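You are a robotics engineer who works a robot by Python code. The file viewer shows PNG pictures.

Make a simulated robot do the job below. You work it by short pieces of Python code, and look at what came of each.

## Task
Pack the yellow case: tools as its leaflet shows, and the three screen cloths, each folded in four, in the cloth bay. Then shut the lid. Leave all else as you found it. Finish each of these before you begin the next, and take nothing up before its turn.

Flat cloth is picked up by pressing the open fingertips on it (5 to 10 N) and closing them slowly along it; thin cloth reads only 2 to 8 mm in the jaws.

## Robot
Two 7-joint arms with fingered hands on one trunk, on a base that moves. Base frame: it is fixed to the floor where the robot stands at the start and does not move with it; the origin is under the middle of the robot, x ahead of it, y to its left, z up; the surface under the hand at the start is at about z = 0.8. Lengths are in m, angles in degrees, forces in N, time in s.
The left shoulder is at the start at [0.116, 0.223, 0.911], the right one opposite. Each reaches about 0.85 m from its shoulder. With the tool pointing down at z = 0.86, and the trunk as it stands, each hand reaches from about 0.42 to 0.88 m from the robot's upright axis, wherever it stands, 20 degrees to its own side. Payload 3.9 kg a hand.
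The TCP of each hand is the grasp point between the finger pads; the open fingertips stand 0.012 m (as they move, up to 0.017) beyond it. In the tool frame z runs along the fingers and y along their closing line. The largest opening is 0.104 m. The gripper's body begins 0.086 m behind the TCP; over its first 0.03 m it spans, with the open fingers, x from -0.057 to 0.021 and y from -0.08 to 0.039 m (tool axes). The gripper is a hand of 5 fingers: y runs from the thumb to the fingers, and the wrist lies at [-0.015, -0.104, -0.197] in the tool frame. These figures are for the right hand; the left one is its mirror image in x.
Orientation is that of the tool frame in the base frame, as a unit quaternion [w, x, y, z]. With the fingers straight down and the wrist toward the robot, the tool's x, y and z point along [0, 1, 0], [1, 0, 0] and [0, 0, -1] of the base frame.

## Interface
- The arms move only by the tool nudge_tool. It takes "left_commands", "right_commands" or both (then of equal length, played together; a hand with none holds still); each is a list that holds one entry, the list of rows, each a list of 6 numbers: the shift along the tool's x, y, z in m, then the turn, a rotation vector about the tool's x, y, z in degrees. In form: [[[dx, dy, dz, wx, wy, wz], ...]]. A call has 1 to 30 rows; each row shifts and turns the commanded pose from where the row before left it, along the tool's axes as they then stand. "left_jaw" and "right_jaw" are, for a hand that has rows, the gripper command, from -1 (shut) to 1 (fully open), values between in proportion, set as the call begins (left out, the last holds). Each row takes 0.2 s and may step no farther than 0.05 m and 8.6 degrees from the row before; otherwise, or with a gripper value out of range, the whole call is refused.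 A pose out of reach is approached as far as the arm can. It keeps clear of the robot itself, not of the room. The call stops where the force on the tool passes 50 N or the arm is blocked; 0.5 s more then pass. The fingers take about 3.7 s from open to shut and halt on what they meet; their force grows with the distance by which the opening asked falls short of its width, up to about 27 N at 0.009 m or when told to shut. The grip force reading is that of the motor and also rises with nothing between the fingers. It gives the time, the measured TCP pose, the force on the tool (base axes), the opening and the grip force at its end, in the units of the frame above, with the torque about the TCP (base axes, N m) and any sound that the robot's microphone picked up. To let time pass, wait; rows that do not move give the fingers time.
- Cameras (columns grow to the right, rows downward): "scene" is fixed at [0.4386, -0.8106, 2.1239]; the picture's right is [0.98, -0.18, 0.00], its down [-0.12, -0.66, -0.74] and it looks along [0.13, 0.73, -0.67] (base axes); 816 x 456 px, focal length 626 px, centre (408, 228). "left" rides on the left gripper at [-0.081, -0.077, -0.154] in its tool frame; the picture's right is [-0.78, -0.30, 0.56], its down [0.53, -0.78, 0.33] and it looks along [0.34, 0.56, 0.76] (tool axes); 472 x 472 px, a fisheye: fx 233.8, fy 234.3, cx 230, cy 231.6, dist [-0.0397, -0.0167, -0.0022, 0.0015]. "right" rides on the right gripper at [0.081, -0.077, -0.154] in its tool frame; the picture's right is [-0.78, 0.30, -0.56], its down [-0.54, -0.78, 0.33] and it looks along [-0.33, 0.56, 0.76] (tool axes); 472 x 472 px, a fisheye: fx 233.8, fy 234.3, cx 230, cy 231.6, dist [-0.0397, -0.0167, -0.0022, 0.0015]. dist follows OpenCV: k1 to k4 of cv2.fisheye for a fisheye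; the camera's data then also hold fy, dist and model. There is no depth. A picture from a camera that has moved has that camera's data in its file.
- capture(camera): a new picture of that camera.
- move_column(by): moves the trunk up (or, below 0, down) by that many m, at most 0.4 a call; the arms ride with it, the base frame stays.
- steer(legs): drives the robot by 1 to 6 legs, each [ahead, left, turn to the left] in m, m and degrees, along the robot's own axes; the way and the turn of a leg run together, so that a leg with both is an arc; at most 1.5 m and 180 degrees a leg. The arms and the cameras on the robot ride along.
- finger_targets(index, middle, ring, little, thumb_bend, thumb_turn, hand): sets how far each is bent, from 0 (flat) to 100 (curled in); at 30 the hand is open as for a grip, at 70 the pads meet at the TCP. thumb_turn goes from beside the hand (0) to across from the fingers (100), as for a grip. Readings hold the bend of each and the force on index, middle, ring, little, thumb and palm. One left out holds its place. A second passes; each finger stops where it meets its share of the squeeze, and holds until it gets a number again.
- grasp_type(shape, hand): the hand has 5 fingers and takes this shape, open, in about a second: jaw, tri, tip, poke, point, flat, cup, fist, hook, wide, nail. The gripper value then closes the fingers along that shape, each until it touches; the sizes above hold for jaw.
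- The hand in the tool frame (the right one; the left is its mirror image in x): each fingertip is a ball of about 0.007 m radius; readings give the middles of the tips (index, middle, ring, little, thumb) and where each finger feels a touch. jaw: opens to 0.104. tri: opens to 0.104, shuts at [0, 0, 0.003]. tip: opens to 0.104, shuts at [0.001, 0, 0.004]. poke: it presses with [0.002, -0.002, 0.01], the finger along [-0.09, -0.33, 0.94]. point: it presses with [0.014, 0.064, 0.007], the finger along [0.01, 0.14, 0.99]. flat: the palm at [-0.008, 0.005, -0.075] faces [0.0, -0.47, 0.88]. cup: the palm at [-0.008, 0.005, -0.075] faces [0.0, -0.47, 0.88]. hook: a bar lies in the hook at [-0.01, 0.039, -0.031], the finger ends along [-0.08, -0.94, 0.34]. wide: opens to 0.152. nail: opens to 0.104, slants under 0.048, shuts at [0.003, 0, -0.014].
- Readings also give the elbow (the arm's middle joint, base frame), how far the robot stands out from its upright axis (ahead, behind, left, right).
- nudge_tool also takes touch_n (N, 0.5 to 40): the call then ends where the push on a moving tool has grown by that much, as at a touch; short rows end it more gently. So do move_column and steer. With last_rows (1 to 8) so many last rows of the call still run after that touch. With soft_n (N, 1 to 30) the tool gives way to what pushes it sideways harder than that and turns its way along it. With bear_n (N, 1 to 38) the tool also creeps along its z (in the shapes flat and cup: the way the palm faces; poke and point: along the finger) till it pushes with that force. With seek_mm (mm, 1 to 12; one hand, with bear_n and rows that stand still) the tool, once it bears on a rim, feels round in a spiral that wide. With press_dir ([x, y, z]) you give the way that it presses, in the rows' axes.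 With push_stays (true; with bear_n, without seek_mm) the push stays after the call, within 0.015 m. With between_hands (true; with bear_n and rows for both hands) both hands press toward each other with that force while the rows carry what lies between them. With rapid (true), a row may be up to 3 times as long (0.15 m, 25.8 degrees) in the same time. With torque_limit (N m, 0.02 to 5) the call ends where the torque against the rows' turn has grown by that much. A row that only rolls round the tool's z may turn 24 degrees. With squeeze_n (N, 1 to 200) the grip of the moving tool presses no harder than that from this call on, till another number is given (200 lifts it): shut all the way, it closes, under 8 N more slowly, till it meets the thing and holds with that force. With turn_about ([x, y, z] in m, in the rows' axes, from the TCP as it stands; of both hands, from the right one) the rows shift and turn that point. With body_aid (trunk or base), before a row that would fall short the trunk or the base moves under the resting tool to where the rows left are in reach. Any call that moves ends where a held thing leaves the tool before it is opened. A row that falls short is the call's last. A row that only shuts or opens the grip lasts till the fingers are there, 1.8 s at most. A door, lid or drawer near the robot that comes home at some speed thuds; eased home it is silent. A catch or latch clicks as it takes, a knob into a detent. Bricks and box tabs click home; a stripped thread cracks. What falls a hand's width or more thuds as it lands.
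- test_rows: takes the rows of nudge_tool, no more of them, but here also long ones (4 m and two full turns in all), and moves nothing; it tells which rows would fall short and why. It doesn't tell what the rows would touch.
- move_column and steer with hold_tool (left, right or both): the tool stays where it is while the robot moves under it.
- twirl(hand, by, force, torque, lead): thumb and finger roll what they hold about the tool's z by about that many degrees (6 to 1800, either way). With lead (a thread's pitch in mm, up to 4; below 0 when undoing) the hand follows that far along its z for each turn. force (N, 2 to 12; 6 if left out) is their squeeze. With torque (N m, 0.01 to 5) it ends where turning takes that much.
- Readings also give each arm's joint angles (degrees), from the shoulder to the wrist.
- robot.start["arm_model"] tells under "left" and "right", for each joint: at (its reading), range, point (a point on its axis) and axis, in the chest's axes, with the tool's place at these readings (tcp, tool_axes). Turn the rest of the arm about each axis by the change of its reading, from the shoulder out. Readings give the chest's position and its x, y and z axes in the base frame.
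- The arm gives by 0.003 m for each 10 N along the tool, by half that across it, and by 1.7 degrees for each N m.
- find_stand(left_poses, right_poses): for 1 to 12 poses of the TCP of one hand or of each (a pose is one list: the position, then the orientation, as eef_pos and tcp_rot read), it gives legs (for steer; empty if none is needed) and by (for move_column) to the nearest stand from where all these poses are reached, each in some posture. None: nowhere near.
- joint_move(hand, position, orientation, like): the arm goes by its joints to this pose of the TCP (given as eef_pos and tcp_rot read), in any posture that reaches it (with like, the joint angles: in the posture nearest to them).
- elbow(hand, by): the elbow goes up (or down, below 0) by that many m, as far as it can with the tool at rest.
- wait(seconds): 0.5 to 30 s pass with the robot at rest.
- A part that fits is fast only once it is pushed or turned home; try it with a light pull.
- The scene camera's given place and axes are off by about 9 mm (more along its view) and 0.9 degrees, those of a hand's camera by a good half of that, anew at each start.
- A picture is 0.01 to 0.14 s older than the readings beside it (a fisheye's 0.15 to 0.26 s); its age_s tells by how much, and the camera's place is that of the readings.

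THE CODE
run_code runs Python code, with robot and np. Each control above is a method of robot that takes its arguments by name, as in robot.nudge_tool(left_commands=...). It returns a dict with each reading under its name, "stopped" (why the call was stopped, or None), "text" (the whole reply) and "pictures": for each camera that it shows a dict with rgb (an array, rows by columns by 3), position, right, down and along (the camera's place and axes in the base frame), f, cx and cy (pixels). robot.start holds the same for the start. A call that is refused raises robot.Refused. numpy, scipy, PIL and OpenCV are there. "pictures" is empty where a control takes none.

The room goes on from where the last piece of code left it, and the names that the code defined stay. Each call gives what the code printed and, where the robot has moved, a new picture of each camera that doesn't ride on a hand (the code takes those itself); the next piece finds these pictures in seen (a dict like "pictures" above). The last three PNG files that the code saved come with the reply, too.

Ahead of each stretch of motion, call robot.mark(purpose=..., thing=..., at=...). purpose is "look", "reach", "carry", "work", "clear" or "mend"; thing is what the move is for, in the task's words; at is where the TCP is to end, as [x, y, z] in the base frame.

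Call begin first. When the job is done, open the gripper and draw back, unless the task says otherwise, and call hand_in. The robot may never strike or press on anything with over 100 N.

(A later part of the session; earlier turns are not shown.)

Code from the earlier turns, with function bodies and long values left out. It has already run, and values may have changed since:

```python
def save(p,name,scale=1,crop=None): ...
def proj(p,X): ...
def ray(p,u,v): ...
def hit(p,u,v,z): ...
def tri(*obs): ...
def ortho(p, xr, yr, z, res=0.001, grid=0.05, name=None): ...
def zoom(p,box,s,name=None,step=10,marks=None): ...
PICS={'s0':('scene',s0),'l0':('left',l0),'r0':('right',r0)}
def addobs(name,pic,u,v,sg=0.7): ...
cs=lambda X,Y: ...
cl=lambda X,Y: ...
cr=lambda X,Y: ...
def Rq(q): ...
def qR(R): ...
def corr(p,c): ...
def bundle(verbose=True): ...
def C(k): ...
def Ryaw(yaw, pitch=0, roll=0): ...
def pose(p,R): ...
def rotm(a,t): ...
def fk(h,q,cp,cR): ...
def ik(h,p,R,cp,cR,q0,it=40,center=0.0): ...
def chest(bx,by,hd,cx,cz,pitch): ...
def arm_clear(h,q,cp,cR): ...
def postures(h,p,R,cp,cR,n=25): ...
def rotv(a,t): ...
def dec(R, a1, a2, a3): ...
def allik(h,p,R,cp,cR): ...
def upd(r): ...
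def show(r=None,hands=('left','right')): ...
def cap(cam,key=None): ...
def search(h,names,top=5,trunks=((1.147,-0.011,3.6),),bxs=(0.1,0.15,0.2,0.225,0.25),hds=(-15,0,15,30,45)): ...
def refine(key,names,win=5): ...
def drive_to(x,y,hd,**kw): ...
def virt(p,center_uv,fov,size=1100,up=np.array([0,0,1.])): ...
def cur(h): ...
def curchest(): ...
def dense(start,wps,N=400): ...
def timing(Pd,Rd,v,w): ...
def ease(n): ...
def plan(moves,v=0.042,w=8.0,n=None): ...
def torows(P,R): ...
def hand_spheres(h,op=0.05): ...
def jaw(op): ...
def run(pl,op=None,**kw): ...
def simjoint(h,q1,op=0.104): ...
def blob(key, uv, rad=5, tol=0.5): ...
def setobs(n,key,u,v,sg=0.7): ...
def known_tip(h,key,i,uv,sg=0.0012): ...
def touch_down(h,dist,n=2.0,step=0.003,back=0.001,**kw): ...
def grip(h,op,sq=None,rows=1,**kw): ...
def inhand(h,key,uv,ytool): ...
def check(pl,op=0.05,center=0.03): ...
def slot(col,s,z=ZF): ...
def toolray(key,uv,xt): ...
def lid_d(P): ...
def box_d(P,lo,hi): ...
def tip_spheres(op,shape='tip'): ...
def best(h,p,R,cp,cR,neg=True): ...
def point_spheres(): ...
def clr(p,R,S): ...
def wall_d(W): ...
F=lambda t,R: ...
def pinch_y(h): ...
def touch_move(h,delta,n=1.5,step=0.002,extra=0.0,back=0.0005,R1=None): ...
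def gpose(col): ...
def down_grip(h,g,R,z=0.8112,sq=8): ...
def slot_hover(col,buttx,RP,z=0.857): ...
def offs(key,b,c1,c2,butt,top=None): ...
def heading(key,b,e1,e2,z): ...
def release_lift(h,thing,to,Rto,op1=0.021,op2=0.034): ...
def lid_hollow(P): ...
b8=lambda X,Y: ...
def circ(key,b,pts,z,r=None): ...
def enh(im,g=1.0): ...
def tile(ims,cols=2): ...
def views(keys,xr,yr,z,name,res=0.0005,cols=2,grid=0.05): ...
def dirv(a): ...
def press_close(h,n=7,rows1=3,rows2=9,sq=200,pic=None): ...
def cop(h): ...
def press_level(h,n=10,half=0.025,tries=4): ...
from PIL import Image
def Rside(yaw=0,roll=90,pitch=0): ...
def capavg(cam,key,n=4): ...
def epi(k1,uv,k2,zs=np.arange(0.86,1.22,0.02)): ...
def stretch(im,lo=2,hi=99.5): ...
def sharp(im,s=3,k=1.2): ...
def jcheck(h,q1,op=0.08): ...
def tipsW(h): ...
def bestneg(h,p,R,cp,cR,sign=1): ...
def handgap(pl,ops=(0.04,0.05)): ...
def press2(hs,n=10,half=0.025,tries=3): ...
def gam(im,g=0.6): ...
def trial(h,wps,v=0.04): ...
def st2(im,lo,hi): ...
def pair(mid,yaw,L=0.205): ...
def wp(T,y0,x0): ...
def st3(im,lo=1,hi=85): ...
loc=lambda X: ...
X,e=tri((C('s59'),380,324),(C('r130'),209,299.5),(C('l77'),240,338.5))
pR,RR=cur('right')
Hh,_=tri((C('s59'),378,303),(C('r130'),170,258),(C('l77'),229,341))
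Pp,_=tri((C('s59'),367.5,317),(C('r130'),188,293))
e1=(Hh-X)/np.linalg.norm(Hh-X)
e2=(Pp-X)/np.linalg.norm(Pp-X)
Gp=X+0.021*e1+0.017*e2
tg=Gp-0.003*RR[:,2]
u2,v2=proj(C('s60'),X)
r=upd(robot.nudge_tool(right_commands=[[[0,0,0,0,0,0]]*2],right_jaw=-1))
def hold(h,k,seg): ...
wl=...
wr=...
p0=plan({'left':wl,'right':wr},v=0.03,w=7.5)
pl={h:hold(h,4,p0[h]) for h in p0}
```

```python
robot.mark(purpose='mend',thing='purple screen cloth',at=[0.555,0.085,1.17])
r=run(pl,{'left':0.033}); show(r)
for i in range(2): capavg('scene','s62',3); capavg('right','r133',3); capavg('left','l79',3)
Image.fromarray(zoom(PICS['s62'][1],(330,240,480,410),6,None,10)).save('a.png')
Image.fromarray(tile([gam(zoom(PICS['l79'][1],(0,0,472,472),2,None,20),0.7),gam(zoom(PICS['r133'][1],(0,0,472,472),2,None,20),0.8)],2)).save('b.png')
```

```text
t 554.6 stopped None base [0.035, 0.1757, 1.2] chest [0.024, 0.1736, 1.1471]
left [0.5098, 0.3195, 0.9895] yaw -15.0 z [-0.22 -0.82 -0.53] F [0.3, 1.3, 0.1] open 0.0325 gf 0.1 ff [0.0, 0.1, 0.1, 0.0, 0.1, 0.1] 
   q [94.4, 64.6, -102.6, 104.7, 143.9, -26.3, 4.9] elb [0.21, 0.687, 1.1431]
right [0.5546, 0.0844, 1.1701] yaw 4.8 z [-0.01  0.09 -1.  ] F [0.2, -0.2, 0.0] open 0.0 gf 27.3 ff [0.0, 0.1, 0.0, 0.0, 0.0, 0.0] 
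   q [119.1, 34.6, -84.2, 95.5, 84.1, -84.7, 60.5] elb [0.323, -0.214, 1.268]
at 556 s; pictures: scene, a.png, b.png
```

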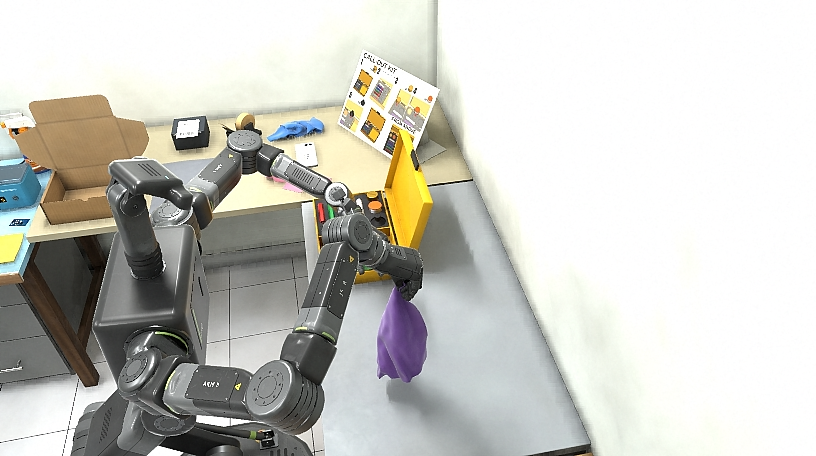

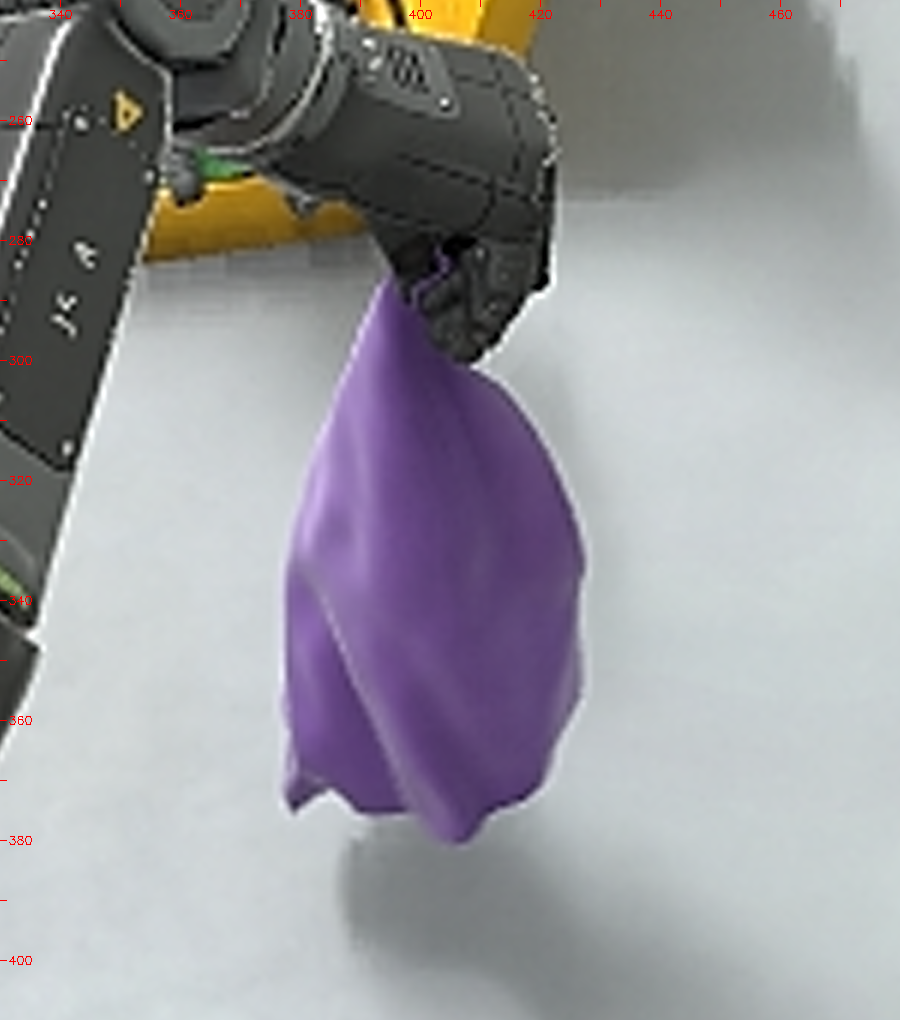

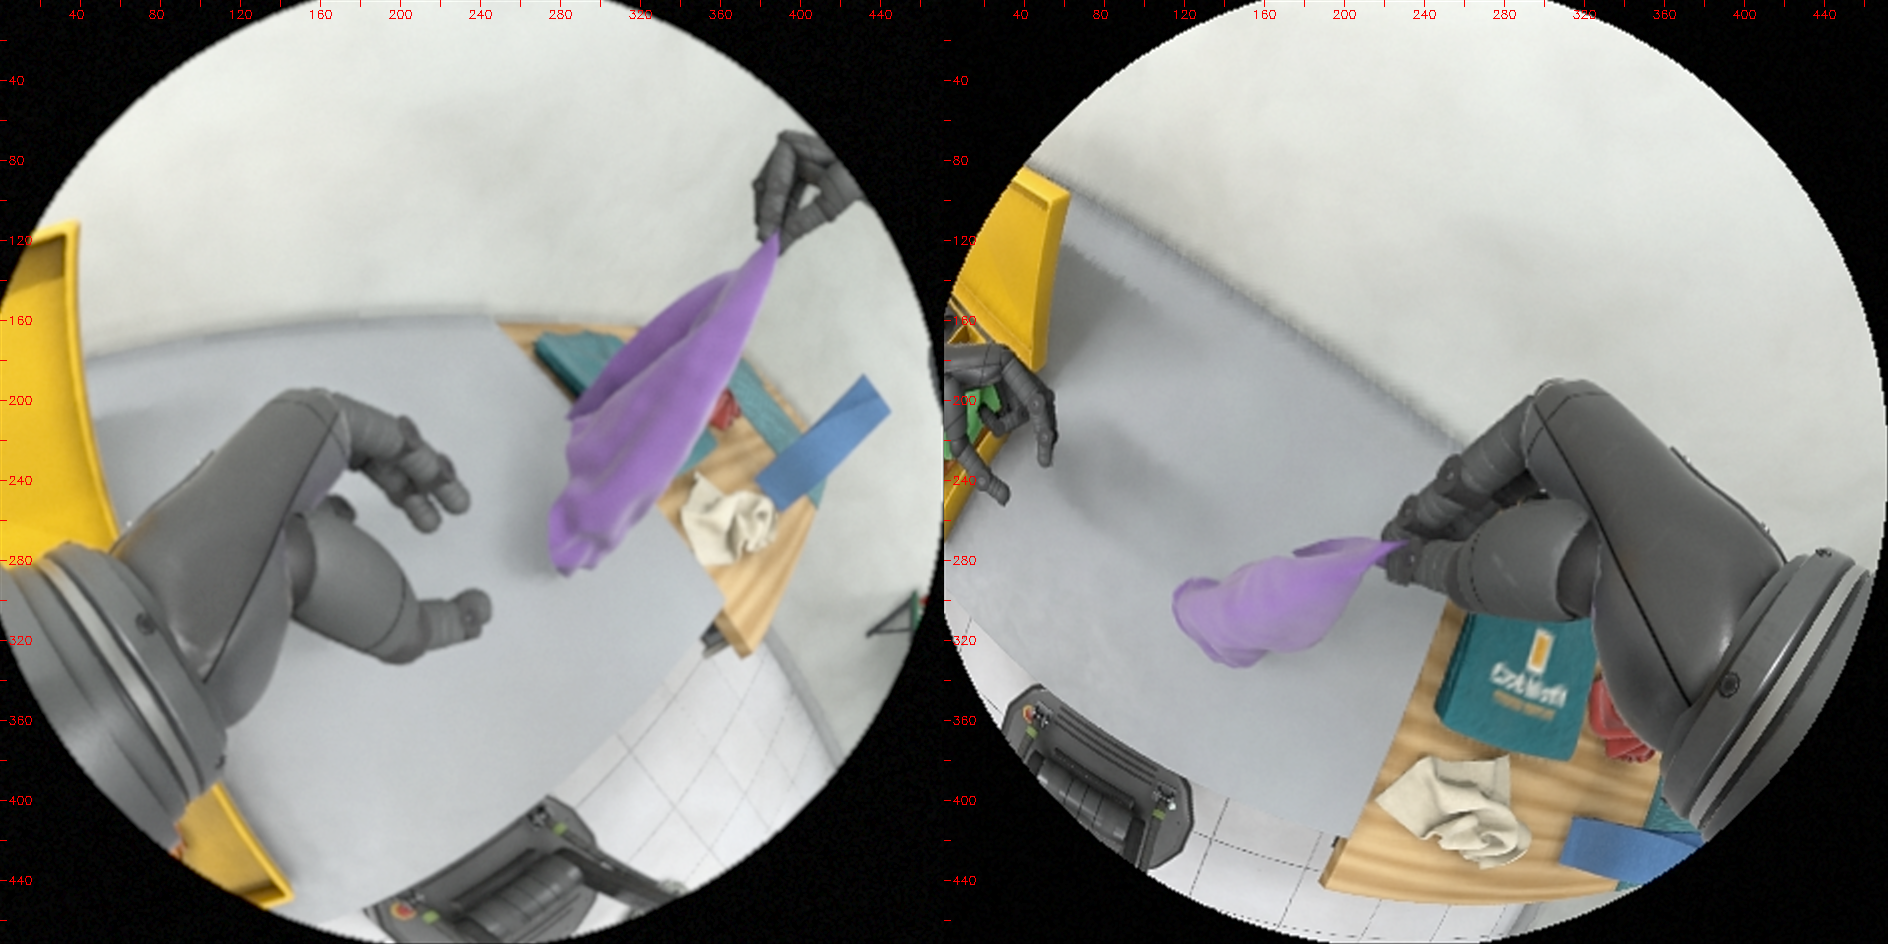

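```python
capavg('scene','s62',8); capavg('right','r133',8); capavg('left','l79',10)
print(C('l79')['position'],C('r133')['position'])
A=zoom(PICS['l79'][1],(265,110,400,295),7,None,10)
Image.fromarray(np.hstack([gam(A,0.7),st3(A)])).save('a.png')
B=zoom(PICS['r133'][1],(105,255,240,345),7,None,10)
Image.fromarray(np.hstack([B,st3(B)])).save('b.png')
D=zoom(PICS['s62'][1],(368,280,438,388),11,None,10)
Image.fromarray(np.hstack([gam(D,0.8),st3(D)])).save('c.png')
```

```text
[0.45669759 0.42643    1.1479541 ] [0.47580113 0.14774021 1.32825887]
at 558 s; pictures: a.png, b.png, c.png
```

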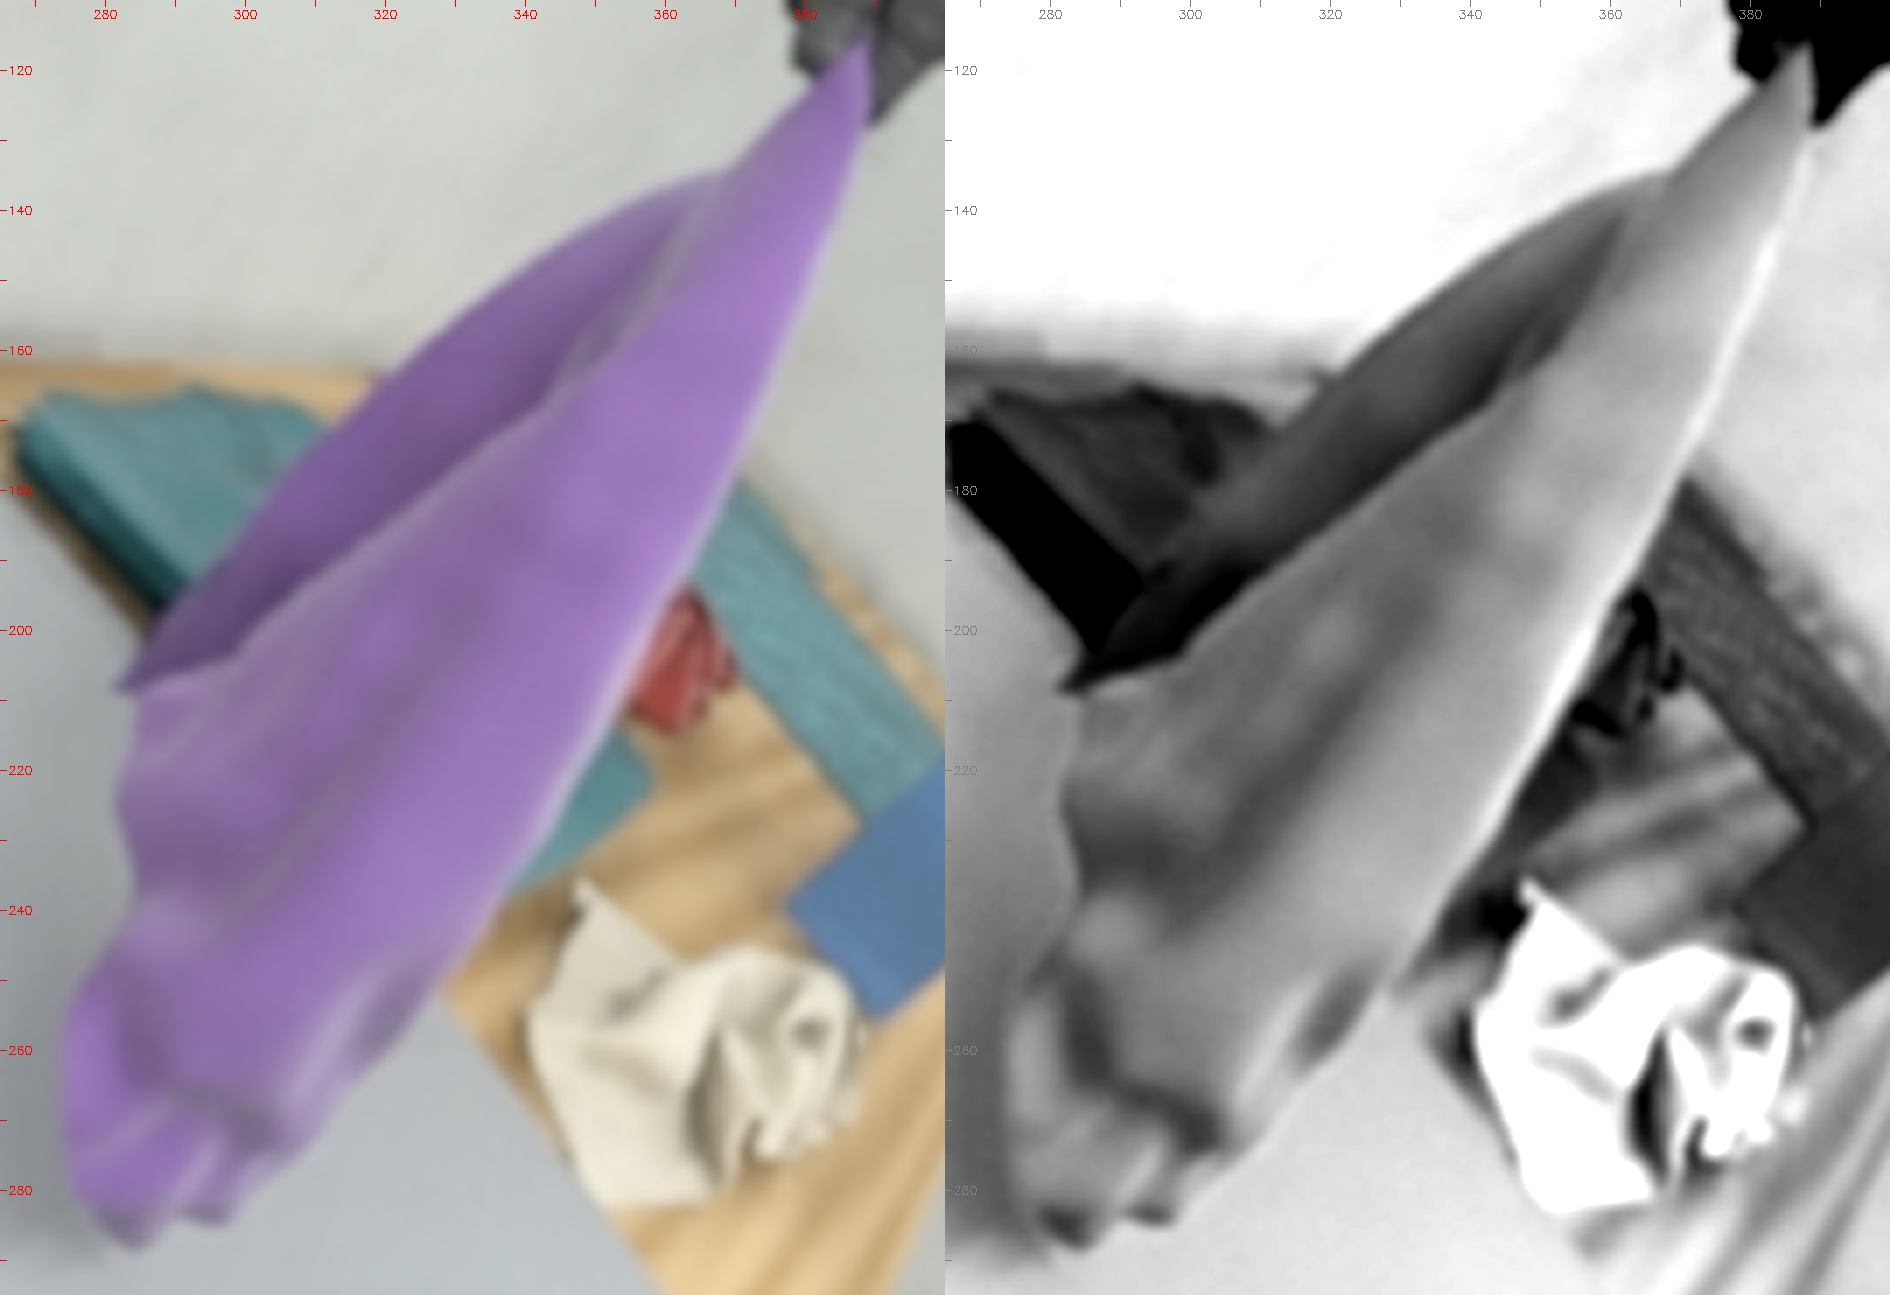

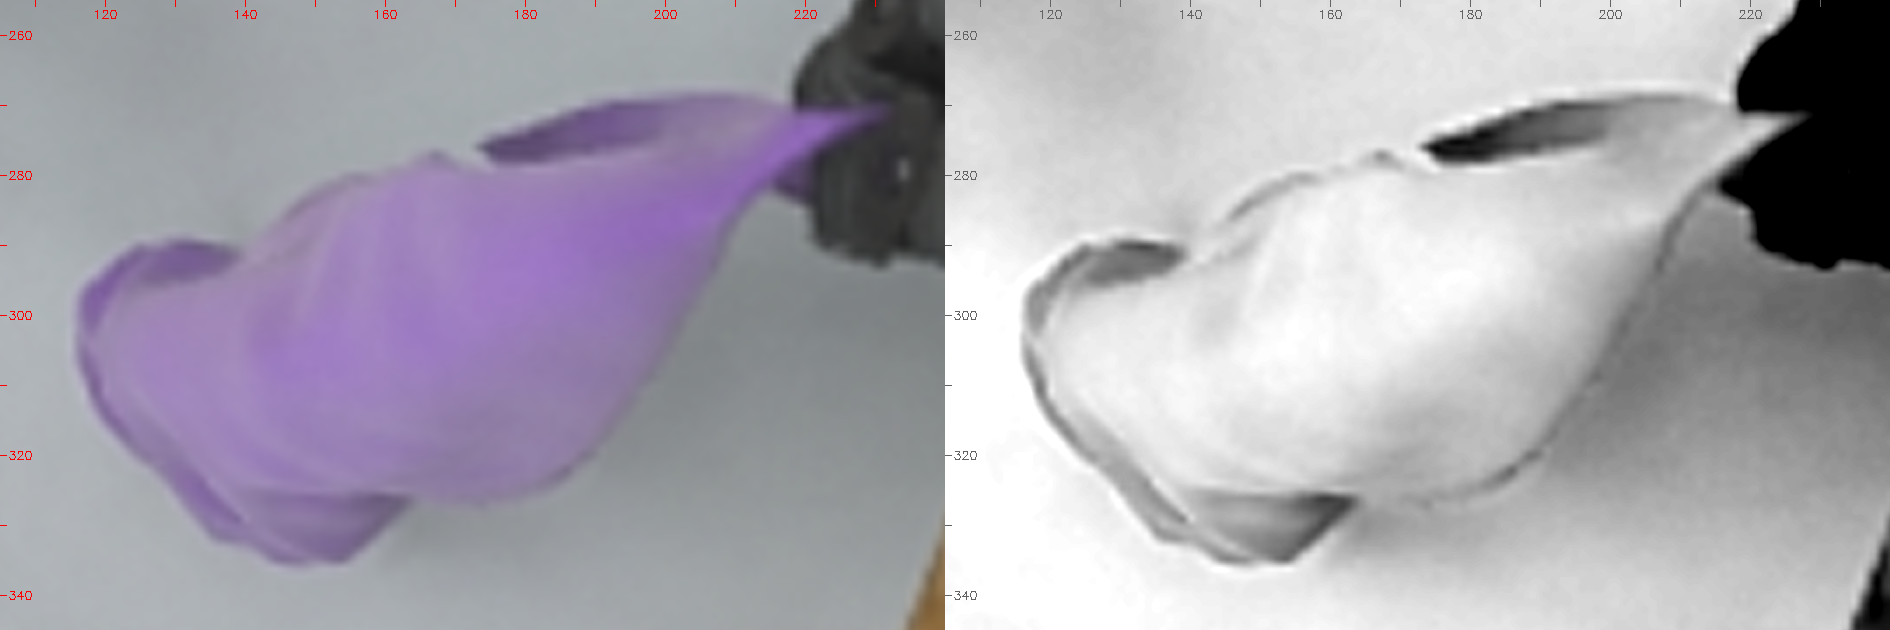

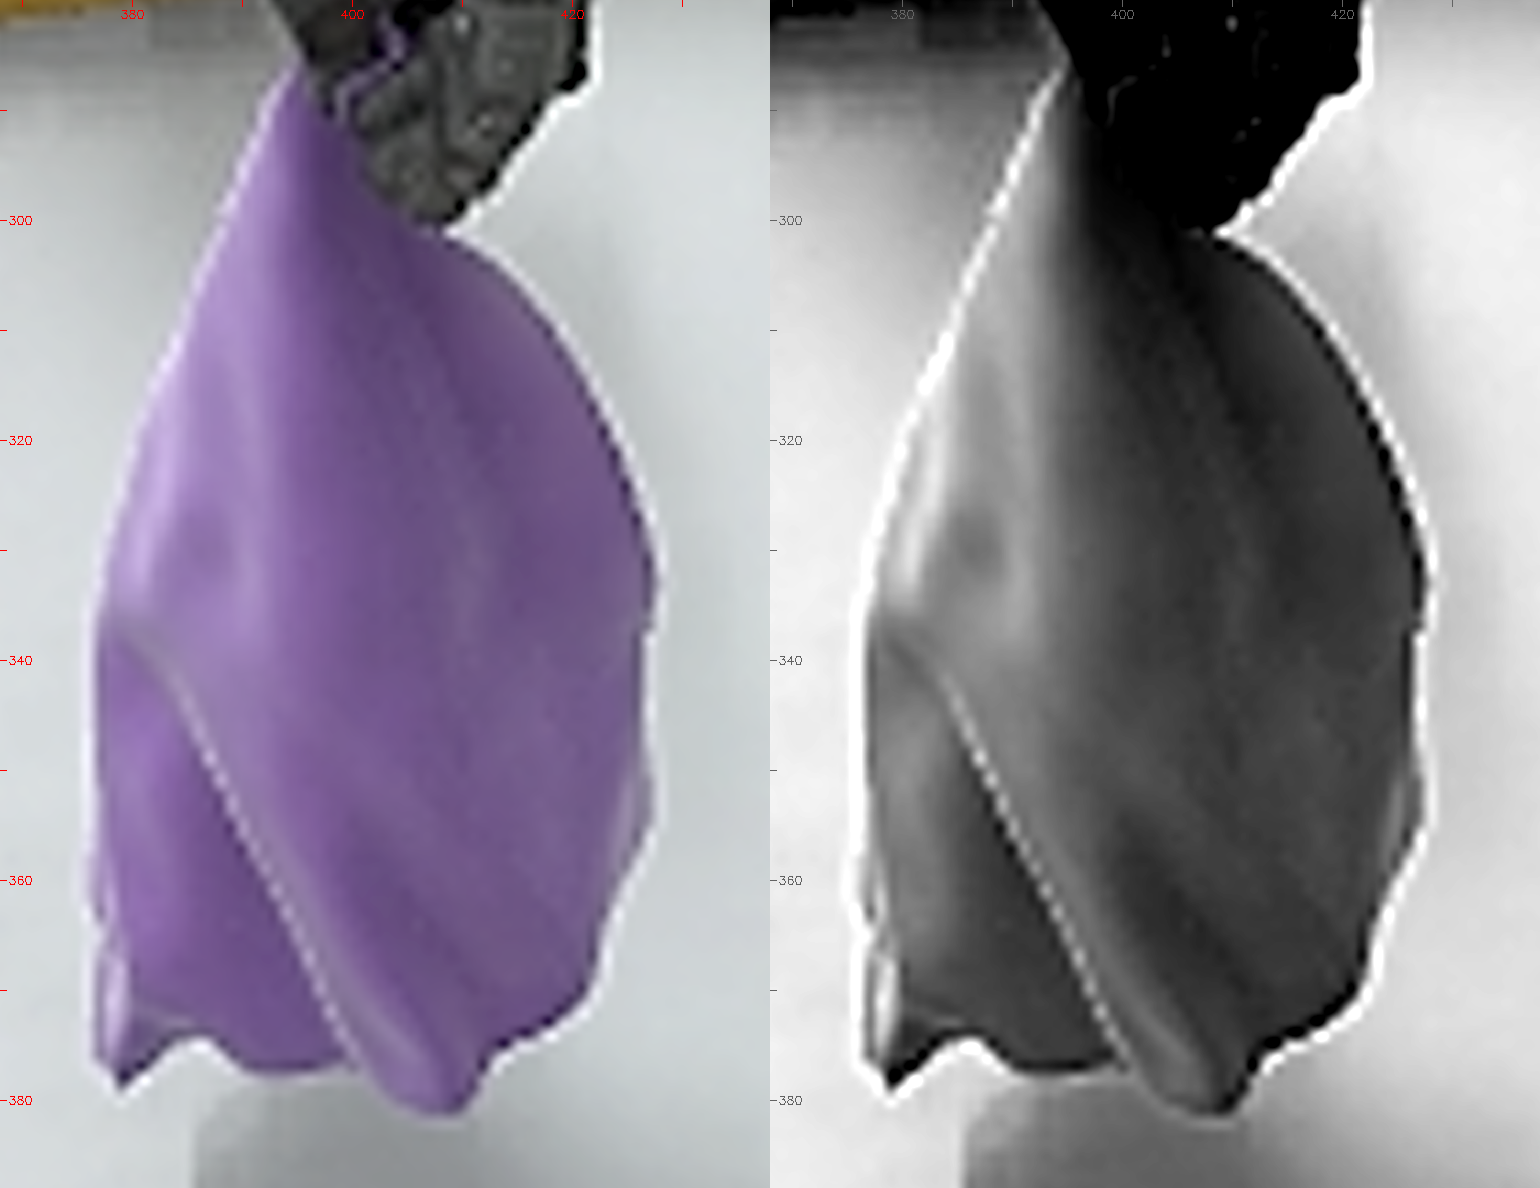

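```python
pin=cur('right')[0]
for nm,o in dict(P1=[('l79',285,208),('r133',167,277)],B=[('l79',281,209),('r133',174,276)],Bs=[('l79',281,209),('s62',422,370)],Bs2=[('l79',281,209),('s62',428,354)],P1s=[('l79',285,208),('s62',428,354)],e1=[('l79',281,226),('r133',150,283)],e2=[('l79',274,258),('r133',122,292)],P4=[('l79',295,284),('s62',379,379),('r133',152,335)]).items():
    X,e=tri(*[(C(k),u,v) for k,u,v in o]); print(nm,X.round(4),np.round(e,4),'d',np.linalg.norm(X-pin).round(3),[proj(C(k),X).round().tolist() for k in ('s62','l79','r133')])
```

```text
P1 [0.6002 0.1068 0.9404] [0.0017 0.0017] d 0.235 [[421.0, 344.0], [286.0, 209.0], [167.0, 276.0]]
B [0.6127 0.0945 0.9245] [0.0002 0.0002] d 0.253 [[427.0, 351.0], [281.0, 209.0], [174.0, 276.0]]
Bs [0.609  0.0669 0.9039] [0.0163 0.0163] d 0.272 [[428.0, 366.0], [286.0, 216.0], [182.0, 287.0]]
Bs2 [0.6141 0.0897 0.9212] [0.001 0.001] d 0.256 [[428.0, 354.0], [281.0, 209.0], [176.0, 277.0]]
P1s [0.6121 0.0851 0.9266] [0.0002 0.0002] d 0.25 [[428.0, 354.0], [285.0, 208.0], [179.0, 279.0]]
e1 [0.5783 0.1259 0.9233] [0.0014 0.0014] d 0.251 [[411.0, 343.0], [281.0, 227.0], [150.0, 282.0]]
e2 [0.5396 0.1606 0.8991] [0.0014 0.0014] d 0.282 [[393.0, 341.0], [275.0, 259.0], [122.0, 291.0]]
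P4 [0.4967 0.082  0.8455] [0.0113 0.01   0.0162] d 0.33 [[381.0, 383.0], [299.0, 280.0], [144.0, 333.0]]
at 558 s; pictures: none, as the robot has not moved
```

```python
cp,cR=curchest()
for nm,o in dict(b1=[('s62',422,370)],b2=[('s62',408,381)]).items():
    c=C('s62'); d=ray(c,*o[0][1:]); print(nm,[((c['position']+t*d).round(3).tolist(),round(float(np.linalg.norm(c['position']+t*d-pin)),3)) for t in (1.46,1.48,1.50,1.52)])
pl=plan({'right':[(np.array([0.53,0.125,1.175]),Ryaw(40,0,5))],'left':[(np.array([0.578,0.245,0.955]),Ryaw(-7,0,-72))]},v=0.016,w=4)
print(check(pl,0.03),handgap(pl,(0.03,0)).round(3))
print(trial('left',[(np.array([0.578,0.245,0.955]),Ryaw(-7,0,-72)),(np.array([0.57,0.15,0.95]),Ryaw(-7,0,-75))]))
```

```text
b1 [([0.59, 0.04, 0.932], 0.245), ([0.592, 0.051, 0.915], 0.26), ([0.594, 0.063, 0.899], 0.275), ([0.596, 0.074, 0.883], 0.29)]
b2 [([0.555, 0.026, 0.918], 0.259), ([0.557, 0.037, 0.901], 0.273), ([0.558, 0.049, 0.885], 0.287), ([0.56, 0.06, 0.869], 0.303)]
right rows 11 ok True jmargin 30 arm-lid 0.441 hand-lid 0.352 (row 11) zmin 1.157 wall 0.341 elbz 1.24 q [111.0, 33.0, -73.0, 91.0, 96.0, -80.0, 25.0] elb [ 0.34 -0.21  1.24]
left rows 11 ok True jmargin 21 arm-lid 0.094 hand-lid 0.090 (row 9) zmin 0.906 wall 0.316 elbz 1.05 q [67.0, 49.0, -77.0, 93.0, 137.0, -18.0, 12.0] elb [0.26 0.63 1.05]
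test: every row is in reach
True [0.263 0.259 0.252 0.246 0.24  0.236 0.232 0.23  0.228 0.228 0.229 0.228]
(True, np.float64(22.222929084542443), array([ 72.58983023,  38.73997568, -88.6478999 ,  93.87024147,
       141.77707092,  -3.90301423,  11.15542727]))
at 558 s; pictures: scene
```

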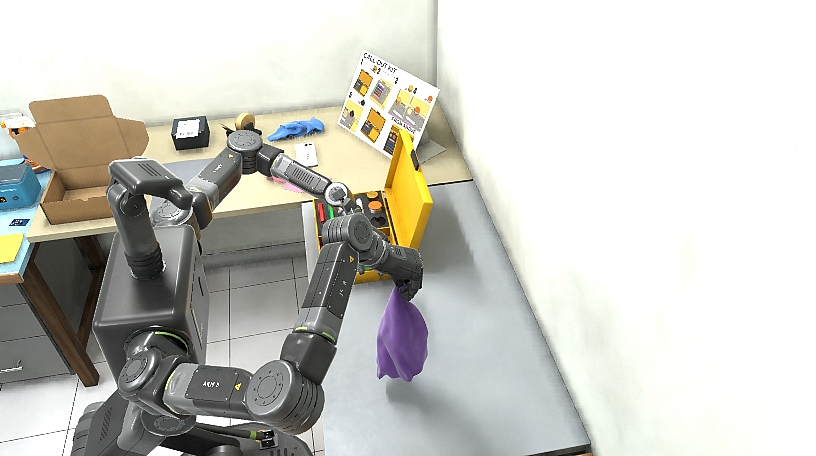

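```python
pR,RR=cur('right'); pR2=np.array([0.52,0.125,1.175]); RR2=Ryaw(23,0,5)
Bp=pR2+RR2@(RR.T@(np.array([0.614,0.09,0.922])-pR)); print(Bp)
pre=Bp+np.array([0,0,0.022])+0.06*dirv(76)
pl=plan({'right':[(pR2,RR2)],'left':[(pre,Ryaw(-14,0,-70))]},v=0.015,w=3)
if check(pl,0.03) and handgap(pl,(0.03,0)).min()>0.05:
    robot.mark(purpose='mend',thing='purple screen cloth',at=pre.round(3).tolist())
    r=run(pl,{'left':0.026}); show(r)
    for i in range(3): capavg('scene','s63',3); capavg('right','r134',3); capavg('left','l80',4)
    u,v=proj(C('l80'),Bp); u2,v2=proj(C('s63'),Bp); u3,v3=proj(C('r134'),Bp); print(u,v,u2,v2,u3,v3)
    A=zoom(PICS['l80'][1],(u-70,v-80,u+80,v+70),6,None,10); Image.fromarray(np.hstack([gam(A,0.7),st3(A)])).save('a.png')
    A=zoom(PICS['r134'][1],(u3-60,v3-45,u3+50,v3+45),8,None,10); Image.fromarray(np.hstack([A,st3(A)])).save('b.png')
    Image.fromarray(gam(zoom(PICS['s63'][1],(u2-55,v2-65,u2+30,v2+40),10,None,10),0.8)).save('c.png')
```

```text
[0.57655037 0.14830082 0.92726535]
right rows 12 ok True jmargin 30 arm-lid 0.443 hand-lid 0.358 (row 12) zmin 1.157 wall 0.341 elbz 1.25 q [115.0, 33.0, -77.0, 98.0, 89.0, -83.0, 48.0] elb [ 0.33 -0.21  1.25]
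left rows 12 ok True jmargin 21 arm-lid 0.079 hand-lid 0.077 (row 12) zmin 0.901 wall 0.297 elbz 1.04 q [68.0, 40.0, -75.0, 83.0, 135.0, -27.0, 9.0] elb [0.29 0.6  1.04]
test: every row is in reach
t 561.6 stopped None base [0.035, 0.1757, 1.2] chest [0.0243, 0.1731, 1.1478]
left [0.5911, 0.2069, 0.9489] yaw -14.2 z [-0.23 -0.91 -0.34] F [-0.4, 1.0, 0.1] open 0.0273 gf 0.1 ff [0.1, 0.0, 0.0, 0.0, 0.0, 0.0] 
   q [70.7, 40.5, -80.1, 83.2, 141.1, -25.3, 4.8] elb [0.296, 0.599, 1.047]
right [0.5197, 0.1242, 1.1745] yaw 23.0 z [-0.03  0.08 -1.  ] F [0.1, -0.5, 0.0] open 0.0 gf 27.0 ff [0.0, 0.1, 0.1, 0.0, 0.0, 0.1] 
   q [117.2, 33.8, -79.7, 98.5, 89.6, -80.6, 48.3] elb [0.328, -0.21, 1.263]
260.10006561834797 288.29043336519476 408.4239347060781 334.9912530357899 175.61184129573715 276.48162976951403
at 562 s; pictures: scene, a.png, b.png, c.png
```

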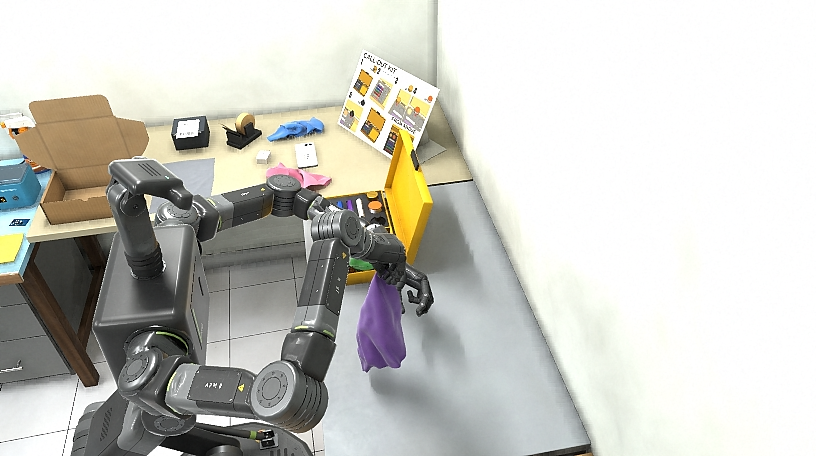

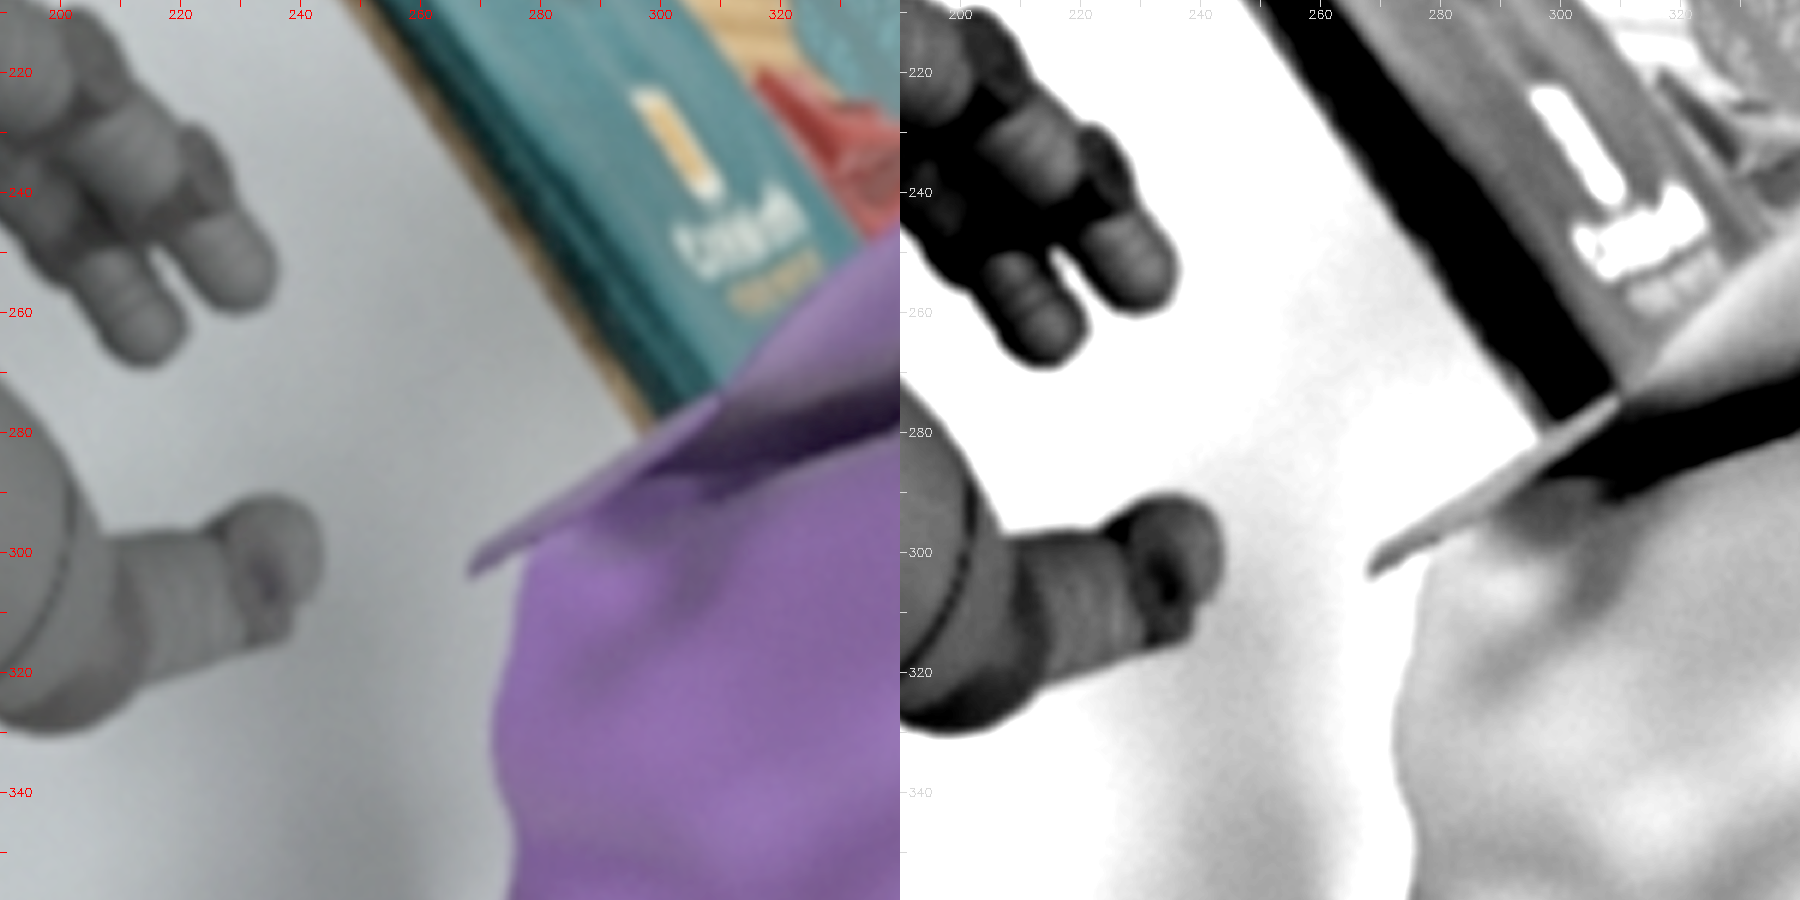

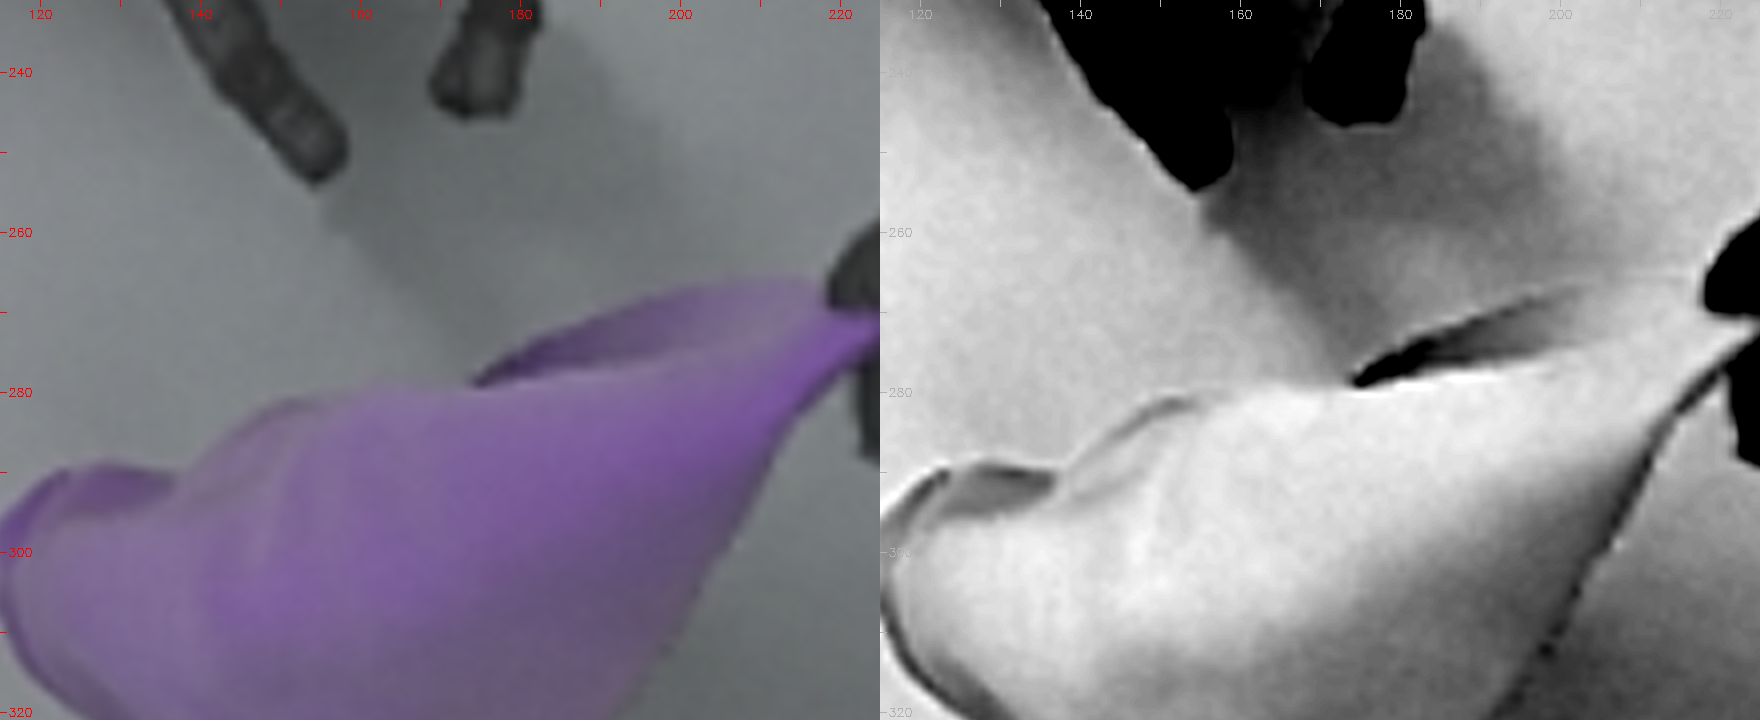

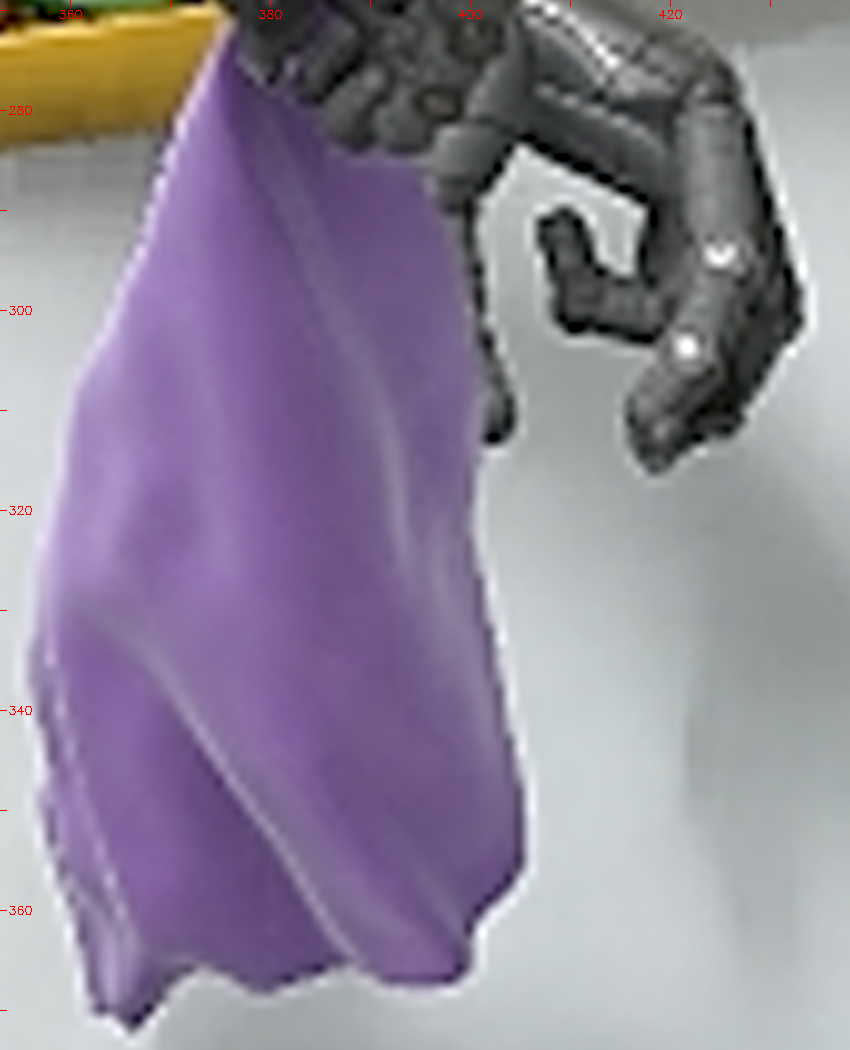

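```python
capavg('scene','s63',6); capavg('right','r134',8); capavg('left','l80',8)
pin=cur('right')[0]; pL,RL=cur('left'); c=C('l80'); print(c['position'])
for nm,o in dict(B=[('l80',268,304),('r134',174,279)],Bs=[('l80',268,304),('s63',401,328)],e=[('l80',310,274),('r134',190,271)],P1=[('l80',282,297),('r134',166,280)],e1=[('l80',272,332),('r134',150,283)]).items():
    X,e=tri(*[(C(k),u,v) for k,u,v in o]); print(nm,X.round(4),np.round(e,4),'d',np.linalg.norm(X-pin).round(3),[proj(C(k),X).round().tolist() for k in ('s63','l80','r134')],'tool',(RL.T@(X-pL)).round(3))
d=ray(c,268,304); print([((c['position']+t*d).round(3).tolist(),round(float(np.linalg.norm(c['position']+t*d-pin)),3)) for t in (0.23,0.24,0.25,0.26,0.27)])
A=zoom(PICS['l80'][1],(255,170,430,350),5.2,None,10); Image.fromarray(np.hstack([gam(A,0.7),st3(A)])).save('a.png')
```

```text
[0.54452966 0.34220762 1.08597856]
B [0.5634 0.1483 0.9288] [0.0066 0.0066] d 0.251 [[403.0, 335.0], [267.0, 298.0], [171.0, 281.0]] tool [-0.003 -0.012  0.067]
Bs [0.5588 0.1636 0.9382] [0.0024 0.0024] d 0.243 [[400.0, 328.0], [267.0, 302.0], [165.0, 275.0]] tool [-0.007 -0.021  0.051]
e [0.5672 0.1432 0.9889] [0.0103 0.0103] d 0.193 [[404.0, 320.0], [309.0, 263.0], [185.0, 274.0]] tool [-0.061 -0.008  0.05 ]
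P1 [0.5528 0.1548 0.9493] [0.0024 0.0024] d 0.23 [[398.0, 328.0], [282.0, 299.0], [167.0, 279.0]] tool [-0.021 -0.024  0.056]
e1 [0.53   0.1693 0.9286] [0.0001 0.0001] d 0.25 [[388.0, 331.0], [272.0, 332.0], [150.0, 283.0]] tool [ 0.001 -0.05   0.055]
[([0.556, 0.165, 0.939], 0.241), ([0.557, 0.158, 0.933], 0.247), ([0.557, 0.15, 0.927], 0.252), ([0.558, 0.142, 0.92], 0.258), ([0.558, 0.135, 0.914], 0.264)]
at 562 s; pictures: a.png
```

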